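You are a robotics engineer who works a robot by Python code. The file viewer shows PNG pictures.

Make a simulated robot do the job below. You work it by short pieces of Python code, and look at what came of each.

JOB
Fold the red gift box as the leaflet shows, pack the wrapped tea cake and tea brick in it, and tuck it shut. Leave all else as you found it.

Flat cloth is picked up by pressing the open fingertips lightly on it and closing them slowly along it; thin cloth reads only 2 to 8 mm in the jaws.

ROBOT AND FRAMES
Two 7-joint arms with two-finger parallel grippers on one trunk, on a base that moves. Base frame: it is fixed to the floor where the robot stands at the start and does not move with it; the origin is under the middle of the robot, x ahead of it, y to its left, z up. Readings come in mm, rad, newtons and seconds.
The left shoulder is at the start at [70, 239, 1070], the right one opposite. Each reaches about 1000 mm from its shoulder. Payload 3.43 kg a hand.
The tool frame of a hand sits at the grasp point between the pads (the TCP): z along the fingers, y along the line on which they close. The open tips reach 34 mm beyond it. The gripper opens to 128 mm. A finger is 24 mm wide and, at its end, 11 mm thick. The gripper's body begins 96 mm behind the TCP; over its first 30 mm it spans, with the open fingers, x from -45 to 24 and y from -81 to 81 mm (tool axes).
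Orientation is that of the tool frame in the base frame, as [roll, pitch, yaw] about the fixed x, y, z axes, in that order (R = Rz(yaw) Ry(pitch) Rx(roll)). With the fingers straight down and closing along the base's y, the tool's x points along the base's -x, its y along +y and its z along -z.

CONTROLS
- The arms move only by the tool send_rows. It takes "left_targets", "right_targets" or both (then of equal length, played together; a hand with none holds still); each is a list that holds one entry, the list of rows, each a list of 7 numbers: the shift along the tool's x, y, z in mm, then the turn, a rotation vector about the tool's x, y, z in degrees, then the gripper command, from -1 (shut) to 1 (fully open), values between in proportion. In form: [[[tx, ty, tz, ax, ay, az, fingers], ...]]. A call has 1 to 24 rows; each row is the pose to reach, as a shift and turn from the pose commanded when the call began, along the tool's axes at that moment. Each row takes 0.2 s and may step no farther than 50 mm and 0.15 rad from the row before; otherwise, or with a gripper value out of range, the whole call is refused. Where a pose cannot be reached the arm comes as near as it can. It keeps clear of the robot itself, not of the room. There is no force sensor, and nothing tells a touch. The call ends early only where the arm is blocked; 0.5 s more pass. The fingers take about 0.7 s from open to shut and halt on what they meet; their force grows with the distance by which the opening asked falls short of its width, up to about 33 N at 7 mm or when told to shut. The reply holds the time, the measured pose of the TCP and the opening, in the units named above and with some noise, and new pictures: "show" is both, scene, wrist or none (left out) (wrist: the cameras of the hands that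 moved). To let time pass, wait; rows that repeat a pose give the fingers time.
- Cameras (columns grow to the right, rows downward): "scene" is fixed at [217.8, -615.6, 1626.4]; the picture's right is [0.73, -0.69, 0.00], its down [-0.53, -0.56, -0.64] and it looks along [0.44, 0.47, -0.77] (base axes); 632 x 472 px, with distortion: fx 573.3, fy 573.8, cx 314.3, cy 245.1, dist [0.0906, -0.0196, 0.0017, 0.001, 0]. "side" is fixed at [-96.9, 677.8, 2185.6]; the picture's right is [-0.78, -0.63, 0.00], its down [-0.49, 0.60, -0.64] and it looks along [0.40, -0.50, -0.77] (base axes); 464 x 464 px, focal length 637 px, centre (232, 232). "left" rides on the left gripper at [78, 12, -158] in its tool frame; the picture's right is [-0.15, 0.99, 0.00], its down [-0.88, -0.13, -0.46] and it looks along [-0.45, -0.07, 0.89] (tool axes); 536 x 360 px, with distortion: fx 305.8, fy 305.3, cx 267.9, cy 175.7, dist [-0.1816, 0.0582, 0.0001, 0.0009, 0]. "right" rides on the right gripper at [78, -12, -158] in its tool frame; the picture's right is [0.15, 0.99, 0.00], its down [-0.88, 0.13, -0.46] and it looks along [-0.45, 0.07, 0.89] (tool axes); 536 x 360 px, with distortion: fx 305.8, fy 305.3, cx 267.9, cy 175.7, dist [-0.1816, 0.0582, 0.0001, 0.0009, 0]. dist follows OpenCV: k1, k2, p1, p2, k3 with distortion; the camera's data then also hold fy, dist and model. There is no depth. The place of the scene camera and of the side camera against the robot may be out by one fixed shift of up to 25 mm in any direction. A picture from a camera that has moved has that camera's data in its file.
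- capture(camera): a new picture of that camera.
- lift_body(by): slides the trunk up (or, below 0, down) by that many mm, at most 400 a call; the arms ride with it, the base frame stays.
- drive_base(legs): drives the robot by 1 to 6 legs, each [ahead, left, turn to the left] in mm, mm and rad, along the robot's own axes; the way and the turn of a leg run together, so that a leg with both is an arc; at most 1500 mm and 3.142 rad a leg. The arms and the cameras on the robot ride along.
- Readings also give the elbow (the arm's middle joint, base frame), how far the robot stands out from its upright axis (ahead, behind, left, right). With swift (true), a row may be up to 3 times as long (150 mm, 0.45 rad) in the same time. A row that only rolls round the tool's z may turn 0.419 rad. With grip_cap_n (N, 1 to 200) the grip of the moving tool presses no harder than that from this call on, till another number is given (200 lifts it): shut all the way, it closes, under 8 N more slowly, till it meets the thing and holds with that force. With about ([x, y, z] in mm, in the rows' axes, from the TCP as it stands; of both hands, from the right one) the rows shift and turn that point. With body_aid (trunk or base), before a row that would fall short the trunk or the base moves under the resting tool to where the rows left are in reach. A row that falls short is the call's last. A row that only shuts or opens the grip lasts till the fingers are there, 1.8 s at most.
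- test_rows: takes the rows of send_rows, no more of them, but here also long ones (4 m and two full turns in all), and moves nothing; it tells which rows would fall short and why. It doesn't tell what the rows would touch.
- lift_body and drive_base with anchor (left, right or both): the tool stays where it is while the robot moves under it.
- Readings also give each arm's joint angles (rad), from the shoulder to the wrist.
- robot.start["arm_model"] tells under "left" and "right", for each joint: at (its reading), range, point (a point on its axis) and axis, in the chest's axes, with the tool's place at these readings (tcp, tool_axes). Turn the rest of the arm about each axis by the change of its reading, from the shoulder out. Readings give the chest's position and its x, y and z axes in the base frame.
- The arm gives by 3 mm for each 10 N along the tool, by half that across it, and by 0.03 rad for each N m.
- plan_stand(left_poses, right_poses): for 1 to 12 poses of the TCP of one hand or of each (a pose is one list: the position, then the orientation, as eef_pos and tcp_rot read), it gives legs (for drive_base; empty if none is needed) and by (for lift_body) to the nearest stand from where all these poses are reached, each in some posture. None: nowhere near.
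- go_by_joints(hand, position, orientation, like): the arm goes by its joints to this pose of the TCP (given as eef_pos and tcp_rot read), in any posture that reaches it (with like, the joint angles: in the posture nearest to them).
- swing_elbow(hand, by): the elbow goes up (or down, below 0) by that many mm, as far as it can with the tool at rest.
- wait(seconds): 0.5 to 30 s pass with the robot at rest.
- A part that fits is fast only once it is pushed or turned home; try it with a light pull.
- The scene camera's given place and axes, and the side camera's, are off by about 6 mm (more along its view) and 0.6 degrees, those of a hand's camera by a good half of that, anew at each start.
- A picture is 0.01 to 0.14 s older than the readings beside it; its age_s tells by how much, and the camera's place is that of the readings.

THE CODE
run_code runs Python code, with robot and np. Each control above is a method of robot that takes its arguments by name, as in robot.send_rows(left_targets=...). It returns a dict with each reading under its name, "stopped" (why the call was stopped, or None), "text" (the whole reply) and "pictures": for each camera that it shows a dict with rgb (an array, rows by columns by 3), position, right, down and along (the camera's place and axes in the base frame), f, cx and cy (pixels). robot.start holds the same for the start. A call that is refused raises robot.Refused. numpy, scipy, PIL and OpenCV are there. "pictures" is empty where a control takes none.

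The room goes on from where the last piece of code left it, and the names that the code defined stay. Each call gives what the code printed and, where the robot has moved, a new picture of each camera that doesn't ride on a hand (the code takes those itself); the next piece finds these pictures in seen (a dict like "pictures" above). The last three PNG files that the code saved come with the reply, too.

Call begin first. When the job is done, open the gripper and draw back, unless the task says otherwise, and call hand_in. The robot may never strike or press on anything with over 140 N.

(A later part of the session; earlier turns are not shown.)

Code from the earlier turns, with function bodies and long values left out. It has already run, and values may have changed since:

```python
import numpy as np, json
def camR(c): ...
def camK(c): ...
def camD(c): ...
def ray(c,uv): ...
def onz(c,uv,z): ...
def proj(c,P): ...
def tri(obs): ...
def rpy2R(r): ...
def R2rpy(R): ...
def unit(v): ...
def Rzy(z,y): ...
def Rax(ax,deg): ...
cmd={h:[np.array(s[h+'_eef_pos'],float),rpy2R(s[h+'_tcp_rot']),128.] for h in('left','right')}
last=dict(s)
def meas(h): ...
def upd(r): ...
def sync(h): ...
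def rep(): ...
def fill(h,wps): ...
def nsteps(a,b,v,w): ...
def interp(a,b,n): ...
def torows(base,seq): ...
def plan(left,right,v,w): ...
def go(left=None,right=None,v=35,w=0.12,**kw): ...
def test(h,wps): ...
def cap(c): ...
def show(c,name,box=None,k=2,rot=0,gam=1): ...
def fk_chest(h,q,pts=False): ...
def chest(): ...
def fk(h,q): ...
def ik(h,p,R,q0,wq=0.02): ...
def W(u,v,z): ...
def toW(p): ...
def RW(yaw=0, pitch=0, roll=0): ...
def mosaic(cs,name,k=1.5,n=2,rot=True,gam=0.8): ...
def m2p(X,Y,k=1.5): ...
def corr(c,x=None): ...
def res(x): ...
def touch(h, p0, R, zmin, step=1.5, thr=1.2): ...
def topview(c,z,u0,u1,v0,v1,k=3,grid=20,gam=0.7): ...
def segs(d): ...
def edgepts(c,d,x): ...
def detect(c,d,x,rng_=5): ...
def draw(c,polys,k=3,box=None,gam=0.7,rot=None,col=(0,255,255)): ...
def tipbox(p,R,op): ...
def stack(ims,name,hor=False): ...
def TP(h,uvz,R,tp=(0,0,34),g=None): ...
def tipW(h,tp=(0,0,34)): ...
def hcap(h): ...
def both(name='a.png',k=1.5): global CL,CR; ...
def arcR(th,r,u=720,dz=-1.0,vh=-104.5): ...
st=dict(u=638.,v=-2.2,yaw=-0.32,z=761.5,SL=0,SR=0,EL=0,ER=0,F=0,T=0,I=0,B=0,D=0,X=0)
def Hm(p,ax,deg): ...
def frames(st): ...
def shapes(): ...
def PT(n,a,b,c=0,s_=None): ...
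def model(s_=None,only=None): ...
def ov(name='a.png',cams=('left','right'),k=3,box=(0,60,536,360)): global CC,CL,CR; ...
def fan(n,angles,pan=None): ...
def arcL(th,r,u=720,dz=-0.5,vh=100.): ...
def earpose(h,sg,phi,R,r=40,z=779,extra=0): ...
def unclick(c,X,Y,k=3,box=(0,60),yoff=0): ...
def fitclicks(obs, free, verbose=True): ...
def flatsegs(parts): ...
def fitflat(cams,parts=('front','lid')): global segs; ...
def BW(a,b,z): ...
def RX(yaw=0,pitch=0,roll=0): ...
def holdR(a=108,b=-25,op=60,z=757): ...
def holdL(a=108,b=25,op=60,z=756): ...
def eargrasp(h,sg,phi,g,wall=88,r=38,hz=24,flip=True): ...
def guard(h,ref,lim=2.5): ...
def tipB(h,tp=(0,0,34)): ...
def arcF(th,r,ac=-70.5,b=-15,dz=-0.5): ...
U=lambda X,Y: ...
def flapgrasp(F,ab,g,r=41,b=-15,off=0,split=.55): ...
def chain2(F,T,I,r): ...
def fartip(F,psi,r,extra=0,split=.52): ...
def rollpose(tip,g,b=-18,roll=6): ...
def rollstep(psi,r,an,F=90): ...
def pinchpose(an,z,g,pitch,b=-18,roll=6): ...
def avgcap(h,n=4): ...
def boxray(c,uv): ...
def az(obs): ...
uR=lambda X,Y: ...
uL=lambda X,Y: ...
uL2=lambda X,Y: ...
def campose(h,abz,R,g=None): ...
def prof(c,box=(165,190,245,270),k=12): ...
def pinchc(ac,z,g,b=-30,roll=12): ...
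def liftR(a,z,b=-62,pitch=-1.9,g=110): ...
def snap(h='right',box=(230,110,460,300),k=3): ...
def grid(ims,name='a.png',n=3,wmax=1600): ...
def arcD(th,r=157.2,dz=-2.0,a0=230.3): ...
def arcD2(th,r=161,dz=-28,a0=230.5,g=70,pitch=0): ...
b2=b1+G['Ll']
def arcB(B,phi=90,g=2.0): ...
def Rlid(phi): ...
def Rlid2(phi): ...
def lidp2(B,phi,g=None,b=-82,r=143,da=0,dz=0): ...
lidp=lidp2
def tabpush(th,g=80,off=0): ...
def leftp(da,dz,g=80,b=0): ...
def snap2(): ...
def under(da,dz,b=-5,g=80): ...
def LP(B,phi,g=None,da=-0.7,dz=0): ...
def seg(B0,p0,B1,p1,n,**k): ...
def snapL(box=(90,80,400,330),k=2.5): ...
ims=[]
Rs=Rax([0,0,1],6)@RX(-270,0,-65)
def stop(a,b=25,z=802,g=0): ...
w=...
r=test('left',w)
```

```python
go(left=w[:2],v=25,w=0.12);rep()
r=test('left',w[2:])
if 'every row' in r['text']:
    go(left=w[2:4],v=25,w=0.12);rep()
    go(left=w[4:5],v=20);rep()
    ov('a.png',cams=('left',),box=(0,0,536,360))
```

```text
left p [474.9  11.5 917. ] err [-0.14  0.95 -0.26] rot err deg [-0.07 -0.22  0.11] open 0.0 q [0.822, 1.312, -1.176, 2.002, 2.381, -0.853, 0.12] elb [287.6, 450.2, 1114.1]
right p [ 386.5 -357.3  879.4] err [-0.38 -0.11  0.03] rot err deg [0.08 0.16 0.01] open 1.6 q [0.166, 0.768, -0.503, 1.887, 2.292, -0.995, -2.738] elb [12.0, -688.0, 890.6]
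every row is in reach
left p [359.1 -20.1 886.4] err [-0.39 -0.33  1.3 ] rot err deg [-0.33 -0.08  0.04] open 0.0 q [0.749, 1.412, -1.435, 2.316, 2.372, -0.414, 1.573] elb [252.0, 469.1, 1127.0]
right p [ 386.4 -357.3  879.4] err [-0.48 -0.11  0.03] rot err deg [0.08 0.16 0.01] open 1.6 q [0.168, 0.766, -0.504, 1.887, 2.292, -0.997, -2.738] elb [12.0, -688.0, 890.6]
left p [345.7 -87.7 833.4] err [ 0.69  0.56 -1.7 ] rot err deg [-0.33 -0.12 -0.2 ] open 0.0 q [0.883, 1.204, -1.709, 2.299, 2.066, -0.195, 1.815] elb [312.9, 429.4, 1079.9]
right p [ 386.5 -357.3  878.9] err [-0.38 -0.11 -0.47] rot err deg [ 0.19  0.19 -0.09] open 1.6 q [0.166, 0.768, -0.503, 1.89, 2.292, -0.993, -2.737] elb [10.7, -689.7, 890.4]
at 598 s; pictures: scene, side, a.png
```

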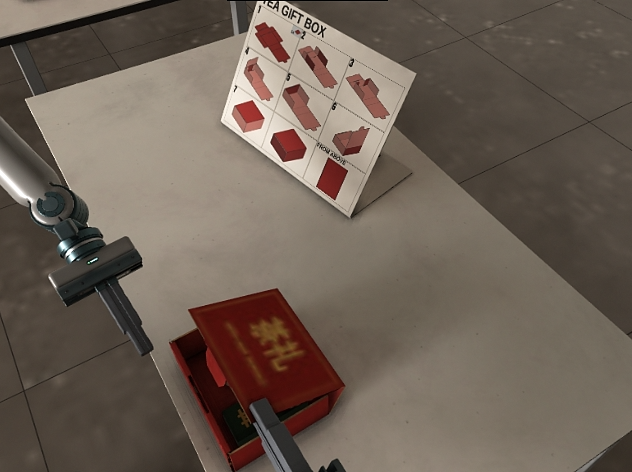

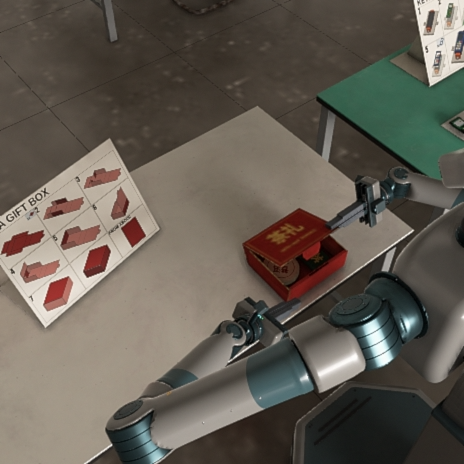

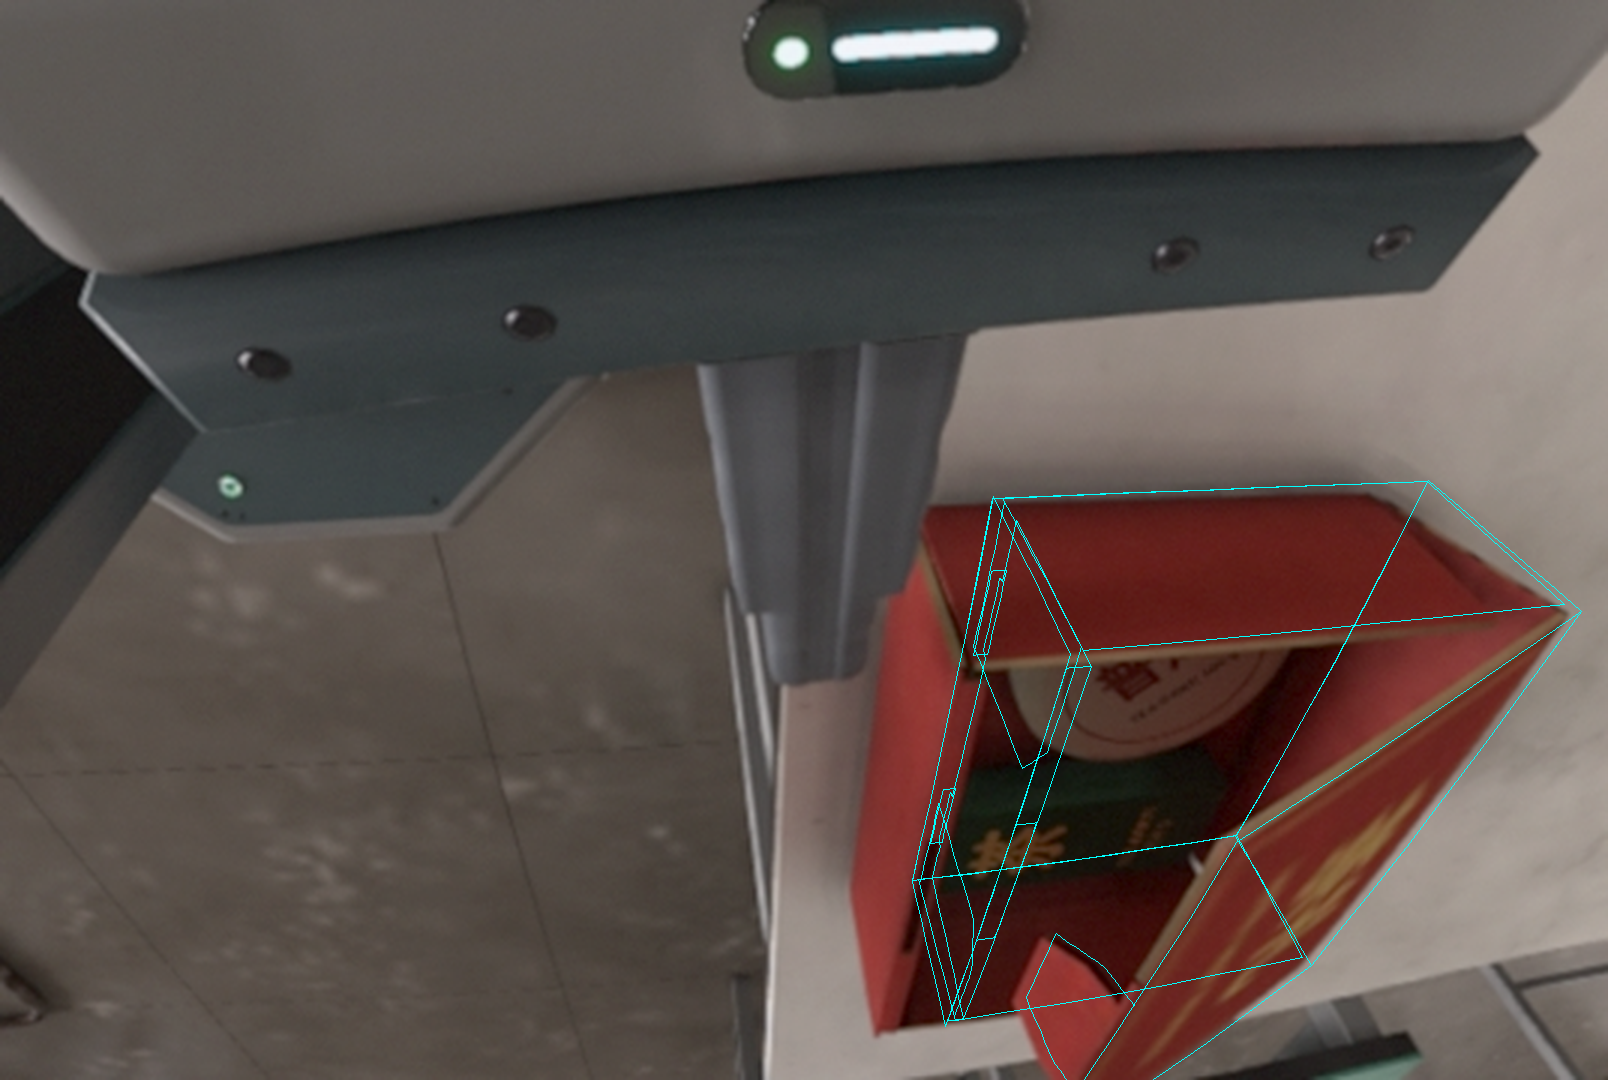

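```python
Rs=Rax([0,0,1],6)@RX(-270,0,-70)
go(left=[stop(-42,90,812),stop(-40,25,804)],v=15)
refR=meas('right')[0].copy()
ims=[]
def snapS(): ims.append(draw(hcap('left'),model(),k=3,box=(150,130,450,360)).rotate(180))
snapS()
for a in (-22,-12,-6):
    go(left=[stop(a,25,804)],v=3);guard('right',refR,4)
    print(a,tipB('left',(0,-16,9)),meas('right')[0]-cmd['right'][0]);snapS()
grid(ims,'a.png',n=2)
```

```text
-22 [-21.99  25.73 804.42] [ 0.02 -0.01 -0.07]
-12 [-12.45  24.58 804.02] [ 0.22 -0.11 -0.07]
-6 [ -6.31  24.55 803.22] [0.22 0.19 0.03]
at 604 s; pictures: scene, side, a.png
```

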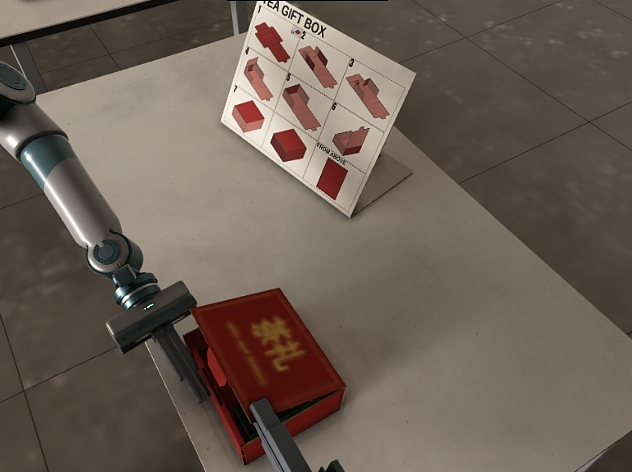

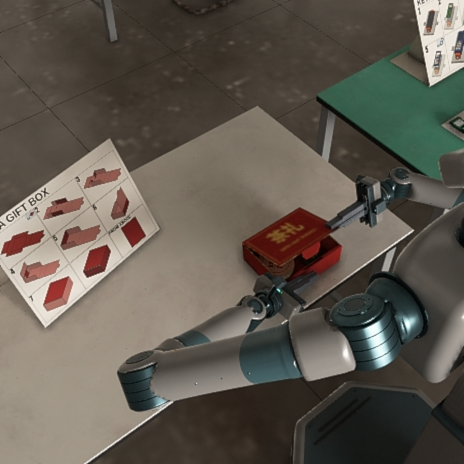

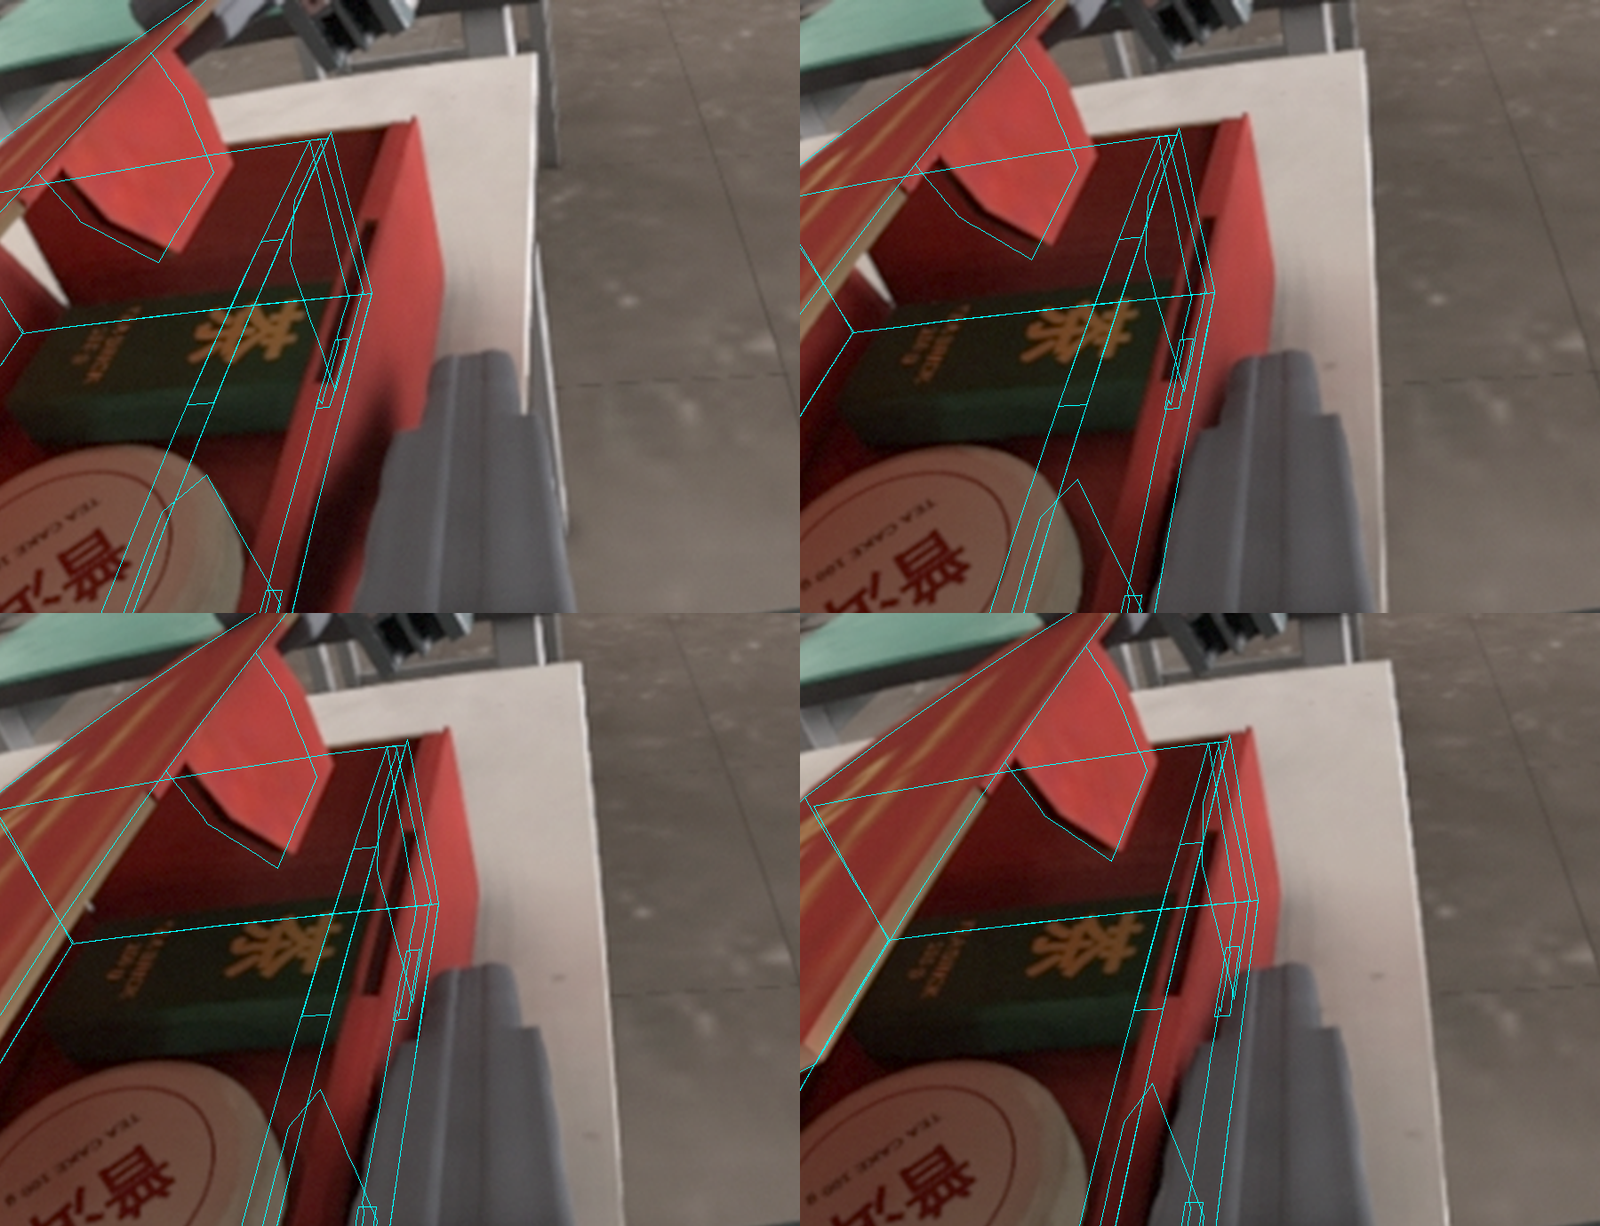

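```python
ims=[]
def snapS(k=6,box=(215,165,345,345),mod=False,n=2):
    global cS
    cS=avgcap('left',n);ims.append(draw(cS,model(only=('T','X')) if mod else [],k=k,box=box,gam=0.6).rotate(180))
go(right=[LP(88,163),LP(88,165)],v=5);st['D']=165-88;print(meas('right')[0]-cmd['right'][0],last['right_joint angles']);snapS()
go(right=[LP(88,167)],v=3);st['D']=167-88;print(meas('right')[0]-cmd['right'][0],last['right_elbow']);snapS()
grid(ims,'a.png',n=2)
ov('b.png',cams=('right',),box=(0,0,536,360))
```

```text
[-0.11 -0.49  0.73] [0.119, 0.726, -0.438, 1.885, 2.239, -1.031, -2.808]
[ 0.27 -0.34 -0.23] [-2.1, -662.9, 863.0]
at 606 s; pictures: scene, side, a.png, b.png
```

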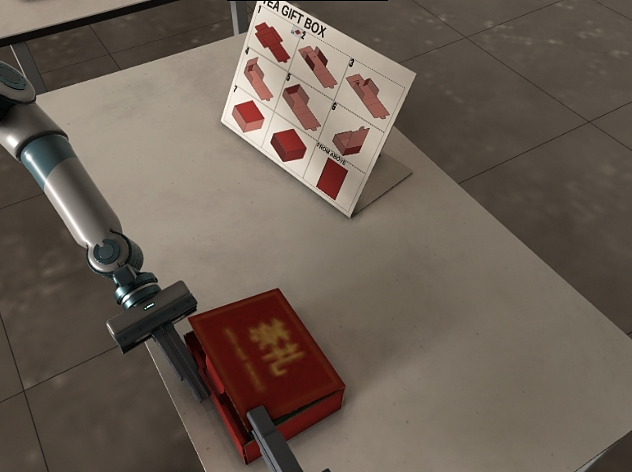

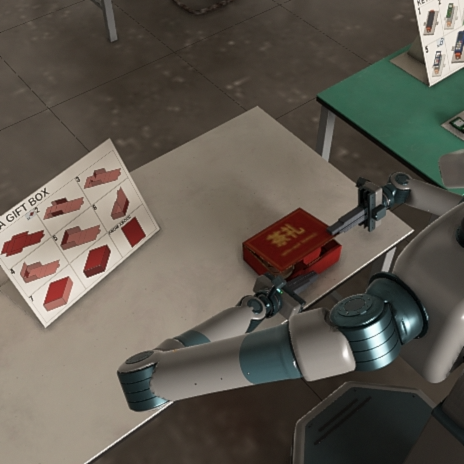

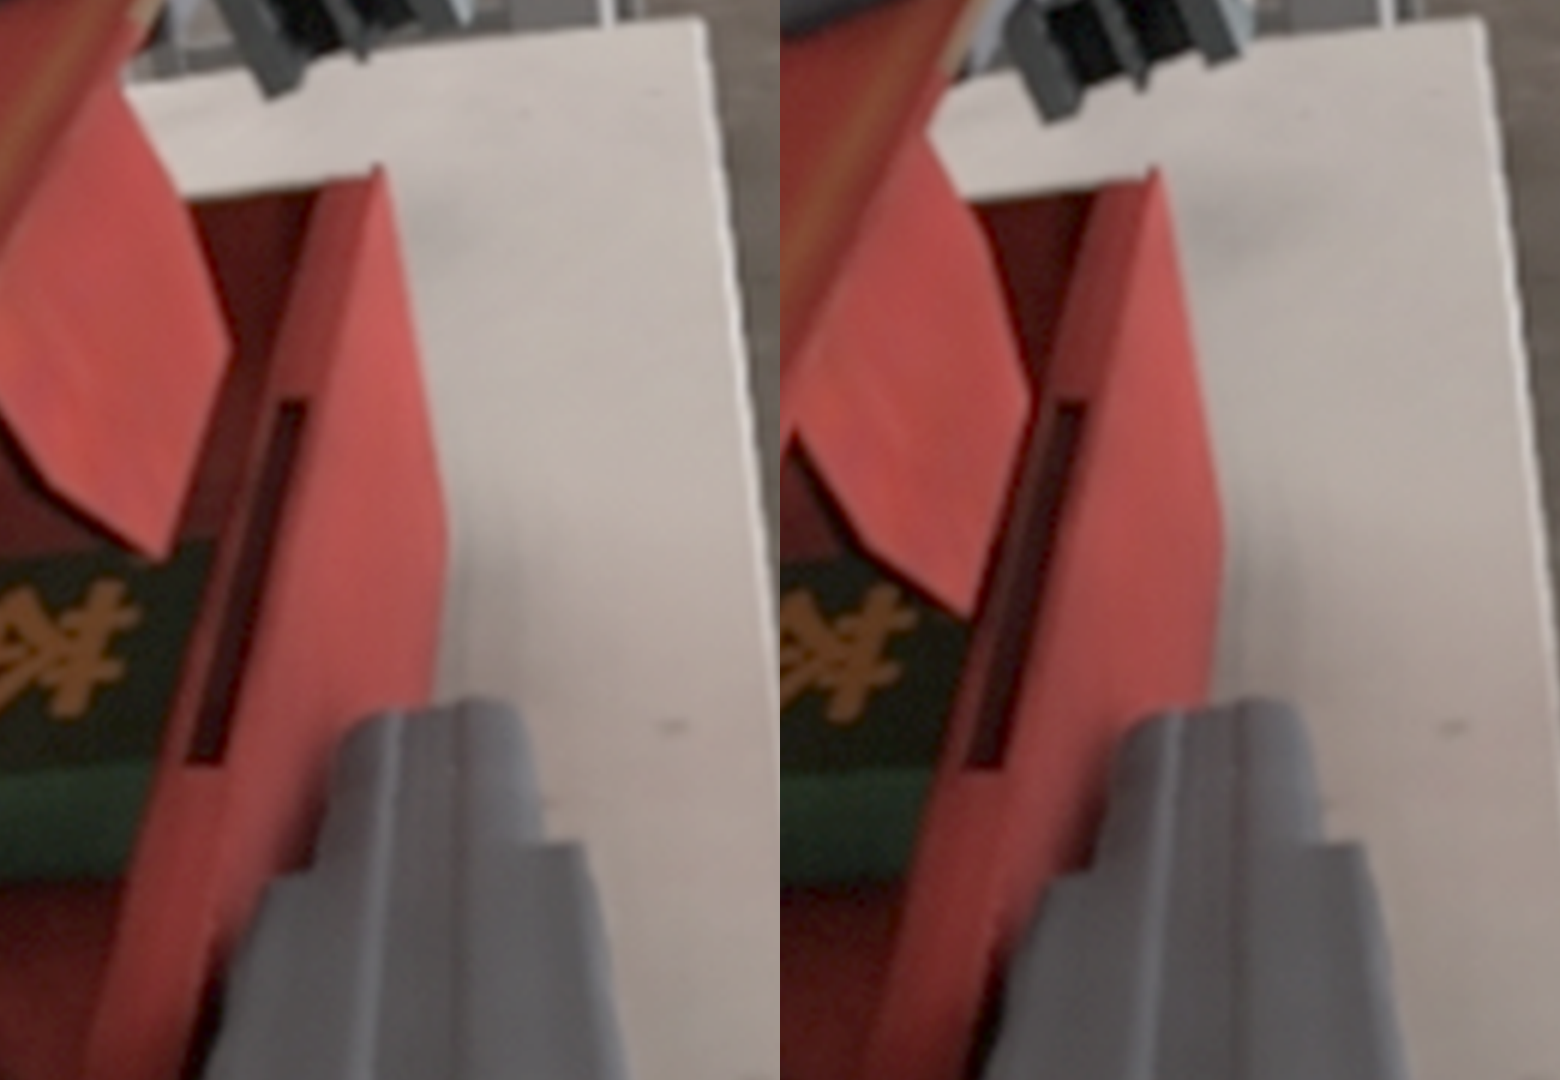

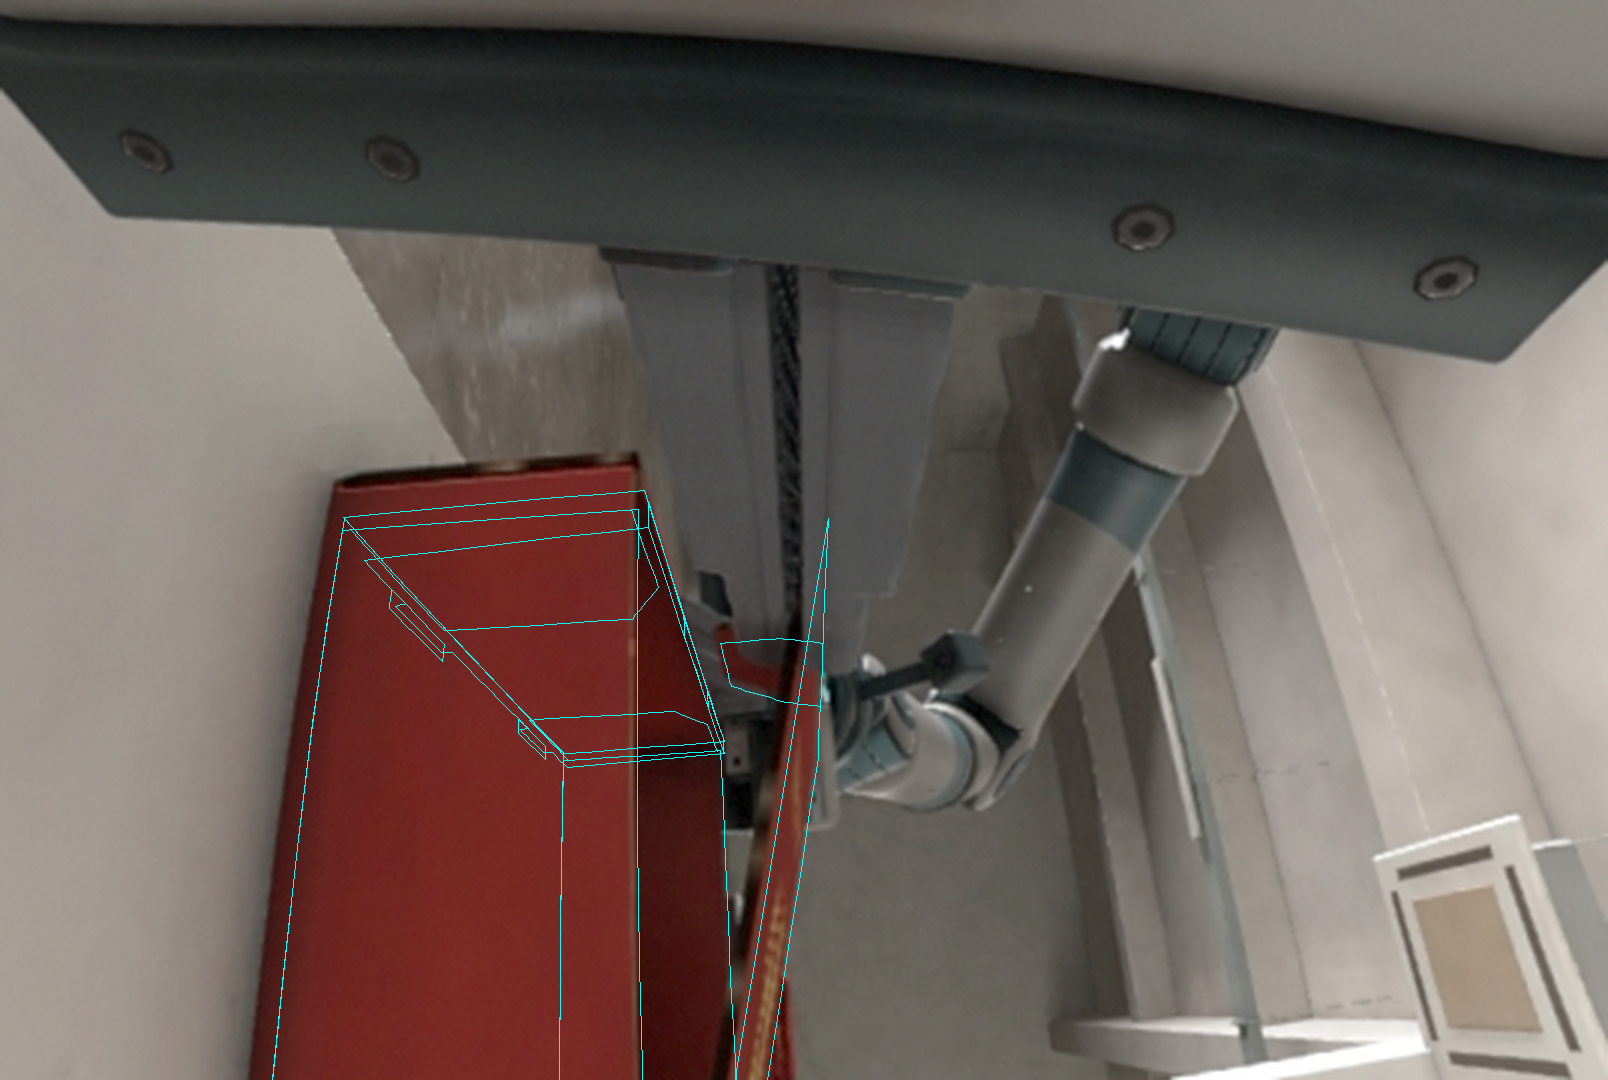

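```python
def pxS(X,Y,k=6,box=(215,165,345,345)): return (535-(box[2]-(X+.5)/k-.5),359-(box[3]-(Y+.5)/k-.5))
def toB(p):
    M=frames(st)['base'];q=M[:3,:3].T@(p-M[:3,3]);return np.array([q[0],q[1],p[2]])
def rayB(c,px):
    cc=corr(c);o=toB(np.array(cc['position'],float));p=toB(onz(cc,px,800));return o,(p-o)/np.linalg.norm(p-o)
def hit(c,px,ax,val):
    o,d=rayB(c,px);return o+d*(val-o[ax])/d[ax]
S=np.array([hit(cS,pxS(*p),2,831) for p in ((277,401),(308,401),(185,769),(222,769))]);print(S)
bc=S[:,1].mean()
for db in (0,):
    print(hit(cS,pxS(251,402),1,bc-20+db),hit(cS,pxS(192,618),1,bc+20+db))
print(toB(corr(cS)['position']))
print(toB(PT('X',b2+30,20,-1.5)))
```

```text
[[ -0.7  -36.26 831.  ]
 [ -4.65 -35.45 831.  ]
 [ -0.48  31.2  831.  ]
 [ -4.17  31.61 831.  ]]
[ -1.22 -22.23 839.06] [ -0.88  17.77 838.68]
[-49.13 159.49 940.2 ]
[  1.3   20.   838.42]
at 606 s; pictures: none, as the robot has not moved
```

```python
ims=[]
go(left=[stop(-3.0,25,804)],v=1.5);snapS()
go(right=[LP(88,169)],v=2);st['D']=169-88;snapS()
print(meas('right')[0]-cmd['right'][0])
grid(ims,'a.png',n=2)
```

```text
[-0.72 -0.36 -0.24]
at 608 s; pictures: scene, side, a.png
```

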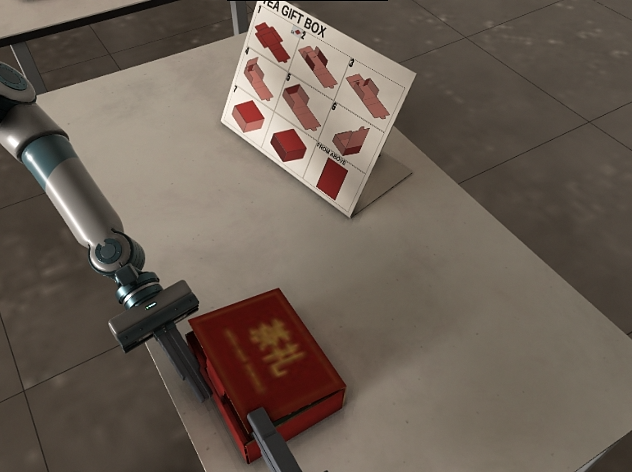

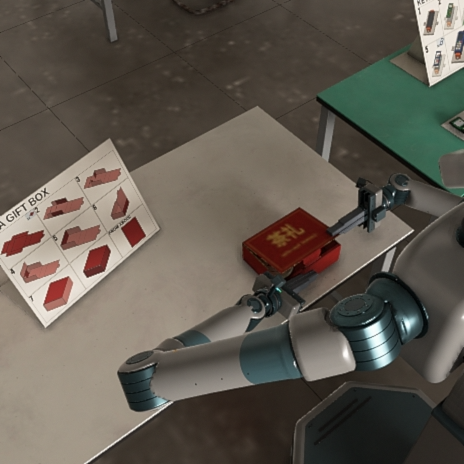

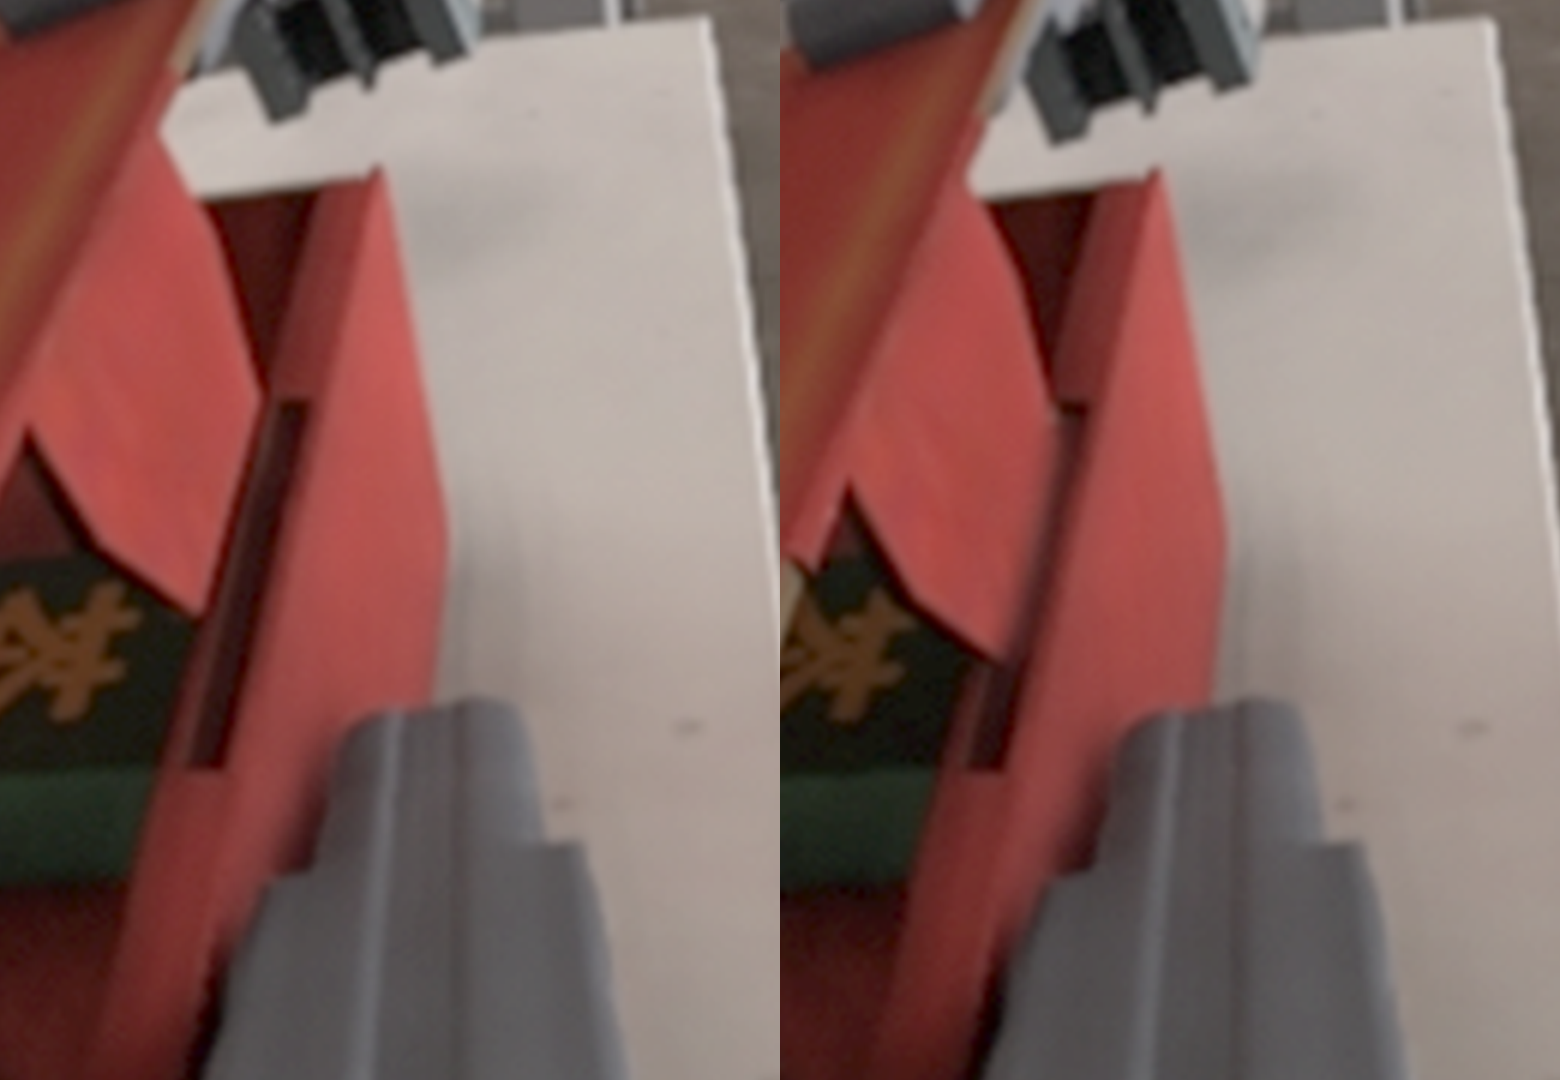

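```python
S=np.array([hit(cS,pxS(*p),2,831) for p in ((279,402),(310,402),(187,771),(224,771))]);print(S)
bc=S[:,1].mean()
print(hit(cS,pxS(1061-780,440),1,bc-20),hit(cS,pxS(1006-780,660),1,bc+20))
cS=avgcap('left',6)
draw(cS,[],k=18,box=(275,205,335,290),gam=0.5).rotate(180).save('a.png')
```

```text
[[  2.48 -35.86 831.  ]
 [ -1.44 -35.05 831.  ]
 [  2.83  31.32 831.  ]
 [ -0.84  31.73 831.  ]]
[ -0.14 -21.96 833.88] [  0.39  18.04 833.54]
at 608 s; pictures: a.png
```

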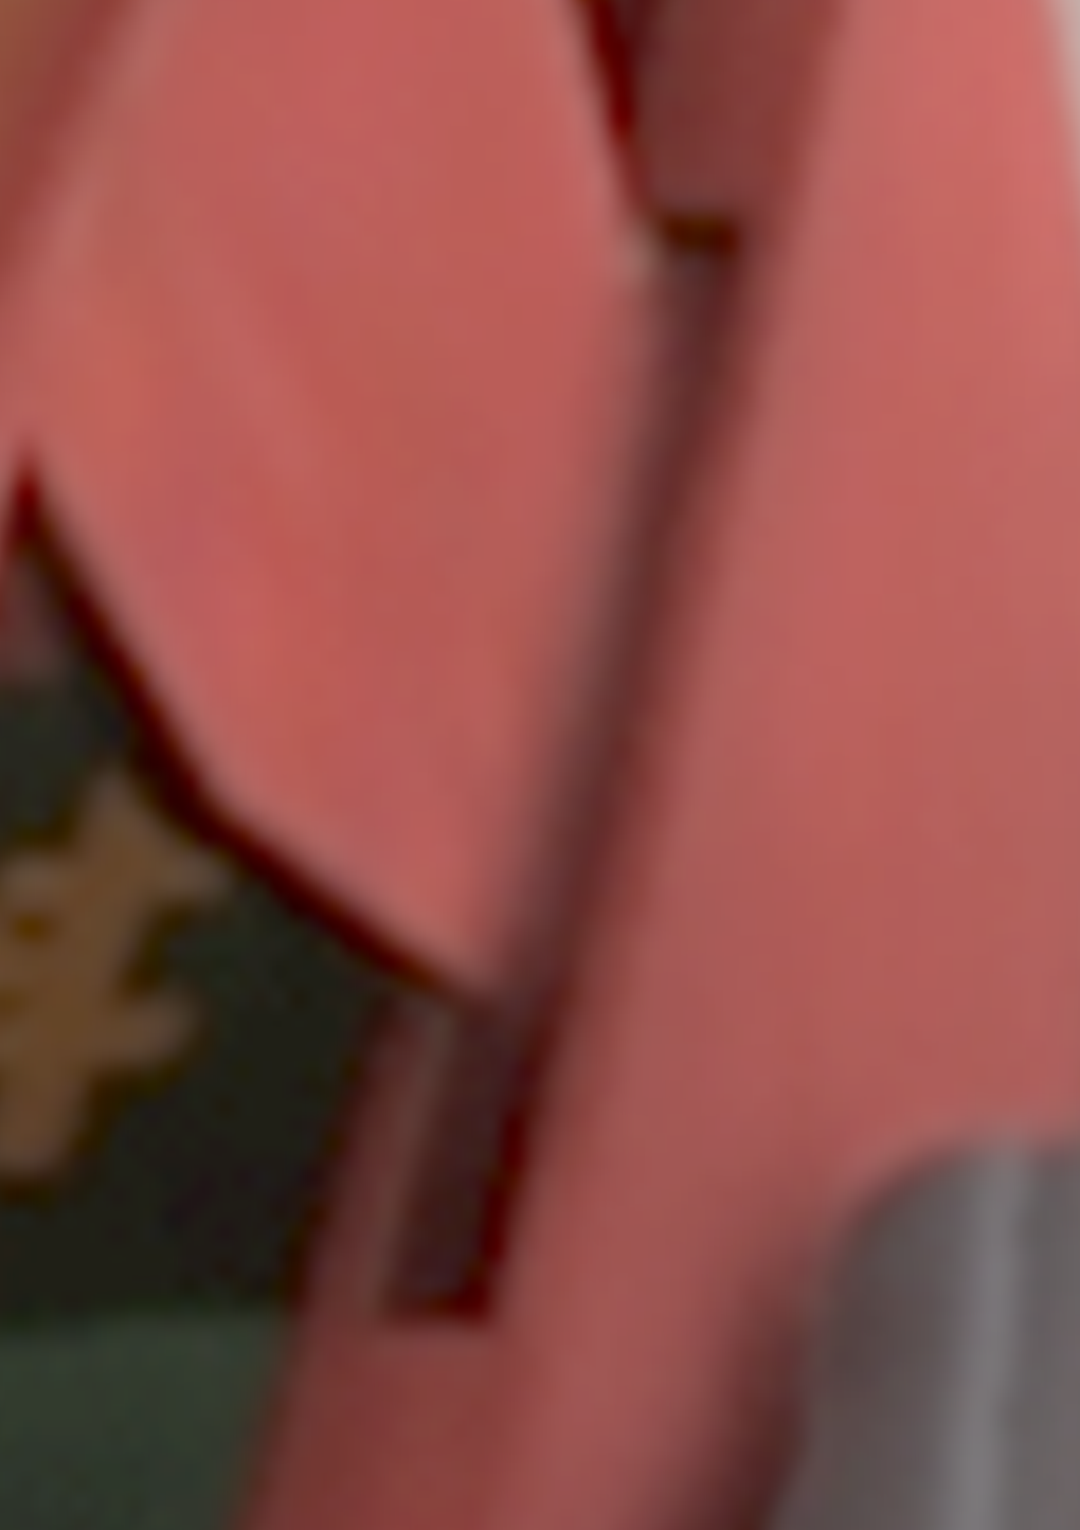

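```python
ims=[]
bxS=(245,190,345,320)
go(left=[stop(-1.6,25,804)],v=1.5);snapS(5,bxS)
for ph in (170,171,172):
    go(right=[LP(88,ph)],v=2);st['D']=ph-88;snapS(5,bxS)
    print(ph,meas('right')[0]-cmd['right'][0],meas('right')[2],last['right_joint angles'])
grid(ims,'a.png',n=2)
```

```text
170 [-0.07 -0.45  0.91] 1.6 [0.068, 0.644, -0.339, 1.866, 2.155, -1.122, -2.859]
171 [ 0.23 -0.83  0.07] 1.6 [0.065, 0.637, -0.335, 1.857, 2.152, -1.131, -2.883]
172 [ 0.29 -0.91 -1.06] 1.6 [0.061, 0.632, -0.332, 1.852, 2.149, -1.136, -2.908]
at 610 s; pictures: scene, side, a.png
```

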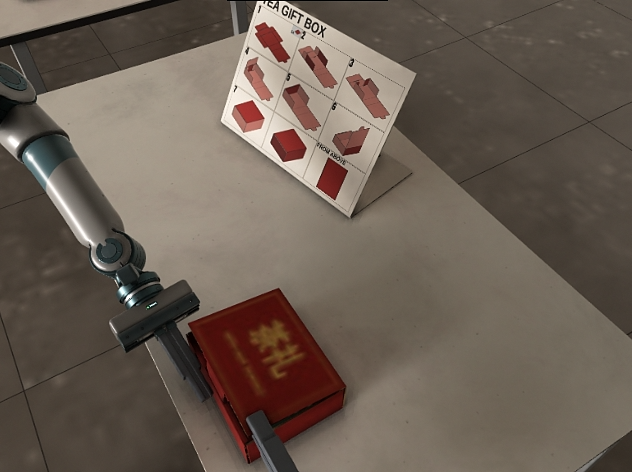

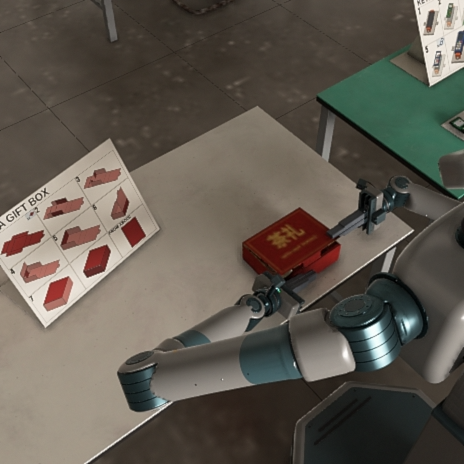

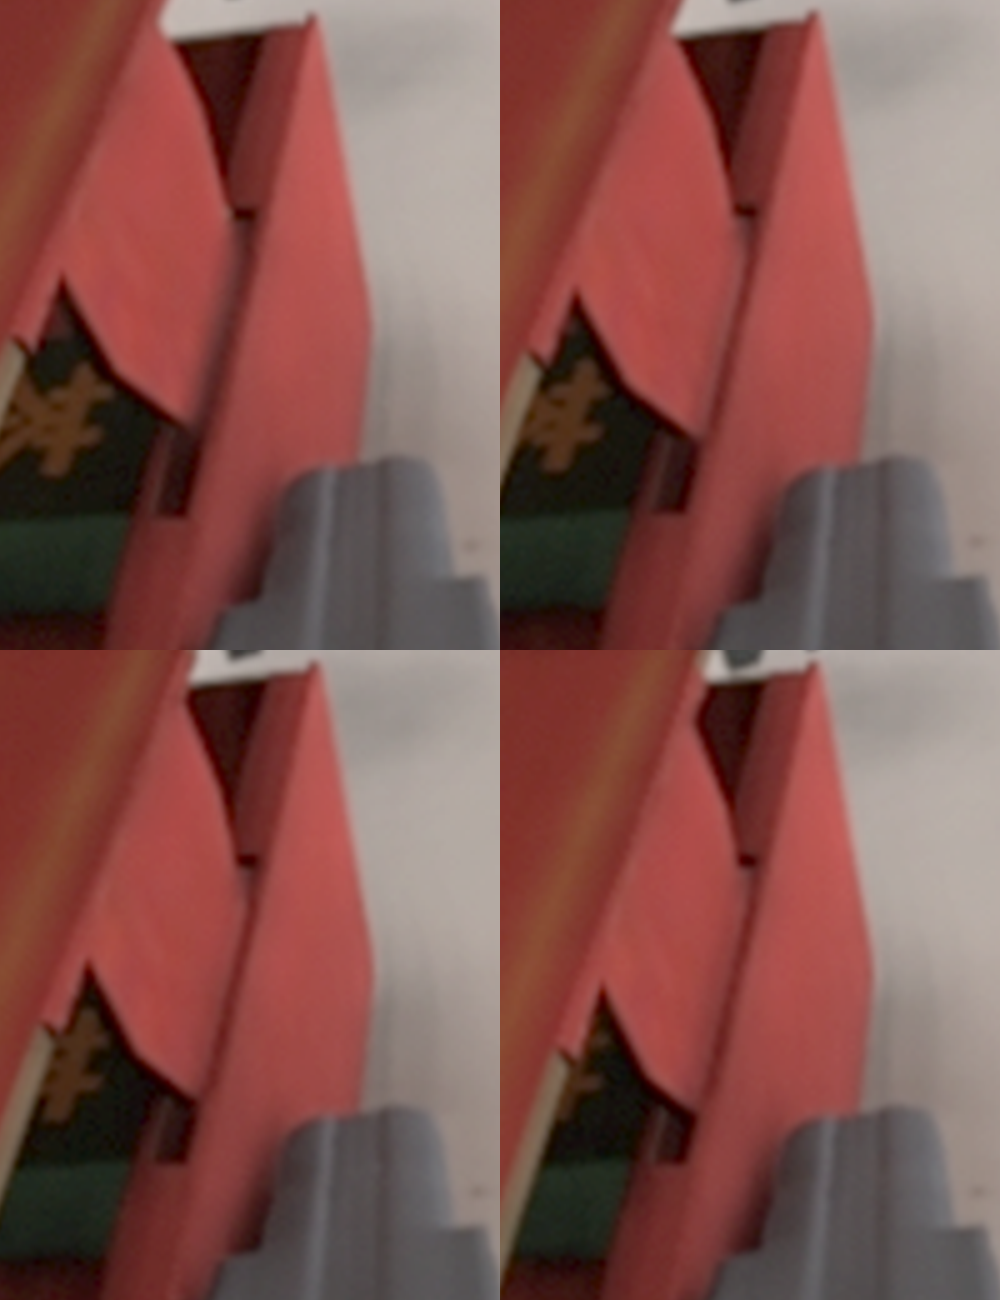

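```python
ims=[]
for ph in (173,174,174.7):
    go(right=[LP(88,ph)],v=2);st['D']=ph-88;snapS(5,bxS)
    print(ph,meas('right')[0]-cmd['right'][0],meas('right')[2],last['right_joint angles'],last['right_elbow'])
grid(ims,'a.png',n=3)
ov('b.png',cams=('right',),box=(0,0,536,360))
```

```text
173 [-0.49 -1.08  0.62] 1.6 [0.059, 0.627, -0.33, 1.845, 2.145, -1.145, -2.929] [-6.6, -641.5, 844.5]
174 [ 0.29 -0.44 -0.7 ] 1.6 [0.051, 0.602, -0.304, 1.834, 2.124, -1.175, -2.941] [-10.8, -630.5, 838.7]
174.7 [-0.44 -0.77  1.83] 1.6 [0.049, 0.6, -0.302, 1.836, 2.121, -1.175, -2.946] [-10.8, -630.5, 838.7]
at 613 s; pictures: scene, side, a.png, b.png
```

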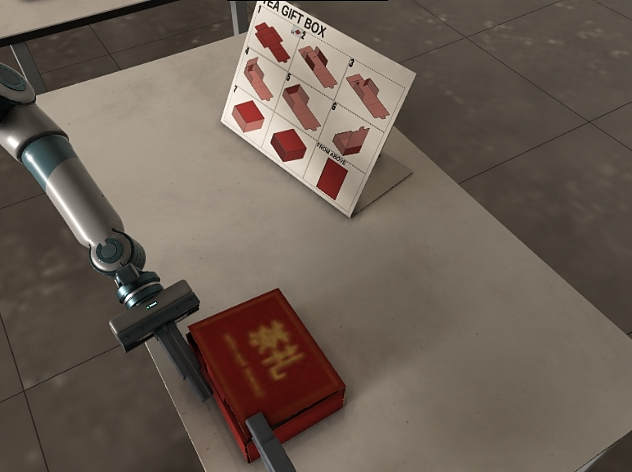

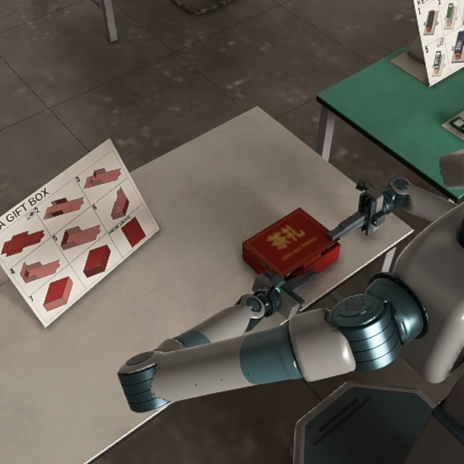

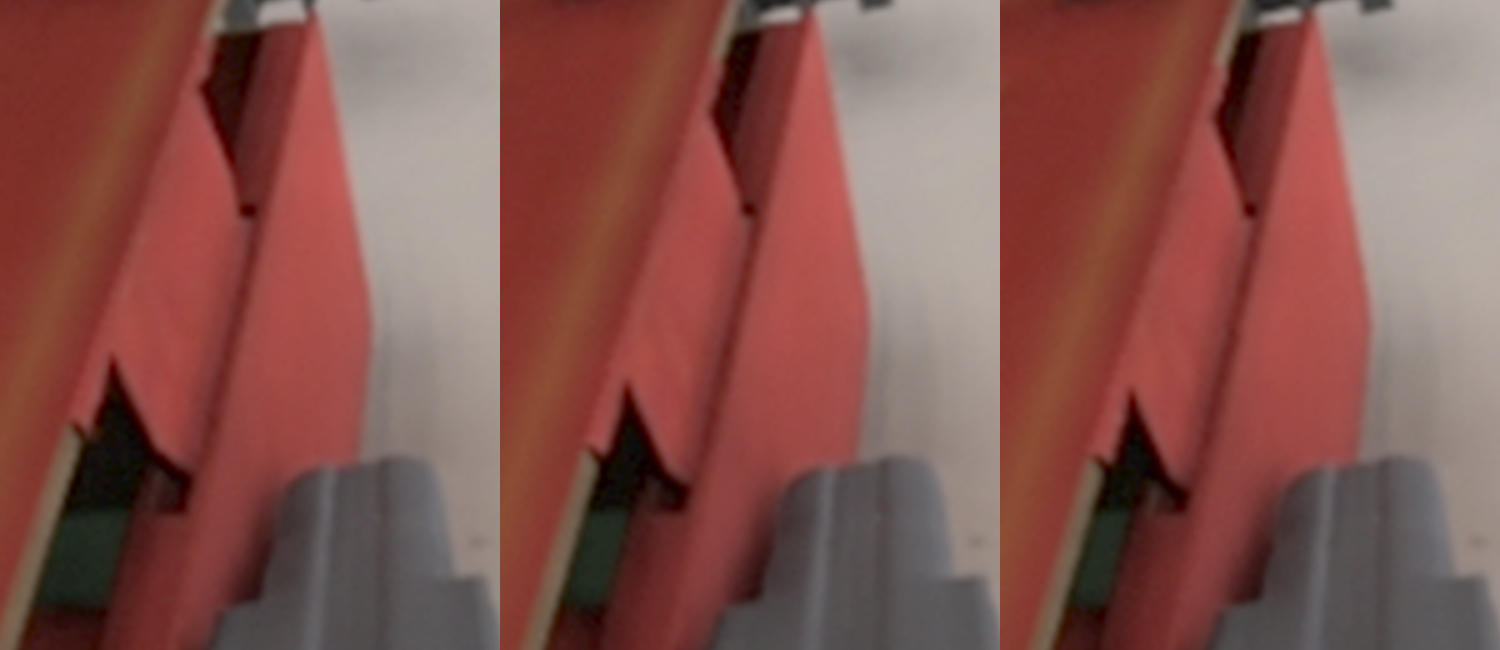

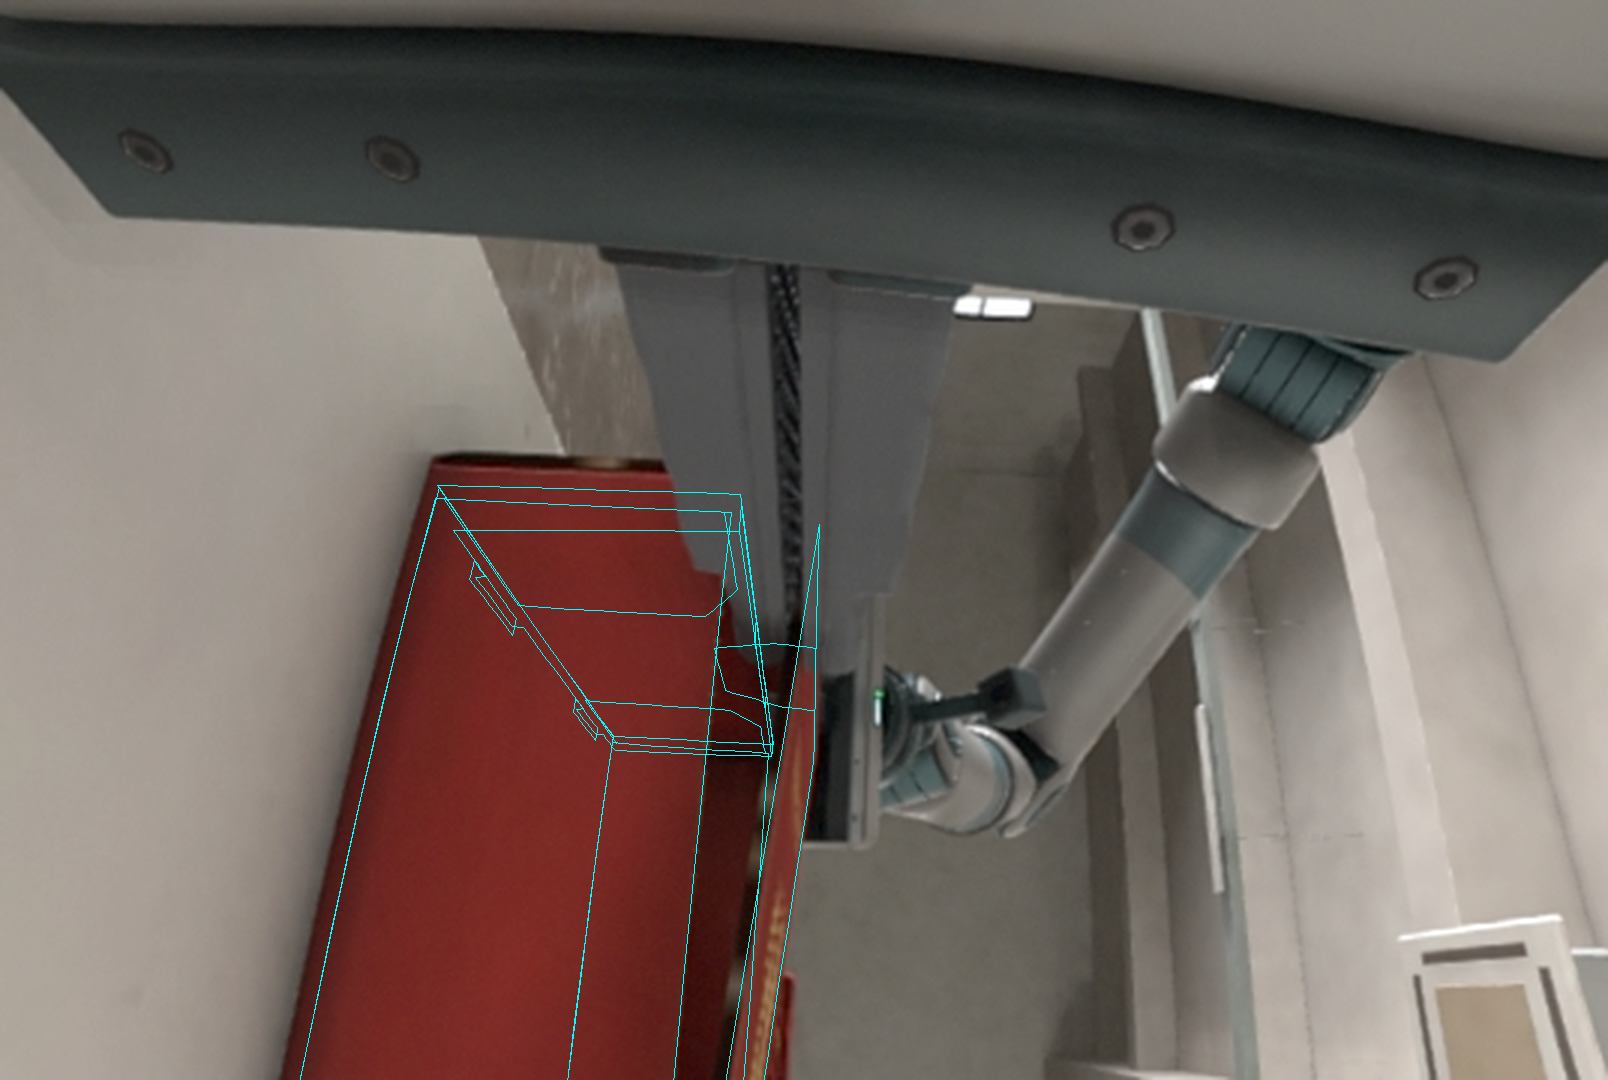

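```python
ims=[]
go(right=[LP(88,174.2)],v=2)
go(right=[LP(88,174.2,g=7.5,dz=1.5)],v=2);upd(robot.wait(seconds=.8));print(meas('right')[2]);snapS(5,bxS)
go(right=[lidp(88,174.2,b=-110,da=-0.7,dz=1.5)],v=5);snapS(5,bxS)
go(right=[lidp(88,174.2,b=-130,da=-0.7,dz=4),lidp(88,170,b=-140,da=0,dz=50)],v=15,grip_cap_n=200);snapS(5,bxS)
grid(ims,'a.png',n=3)
```

```text
7.7
at 618 s; pictures: scene, side, a.png
```

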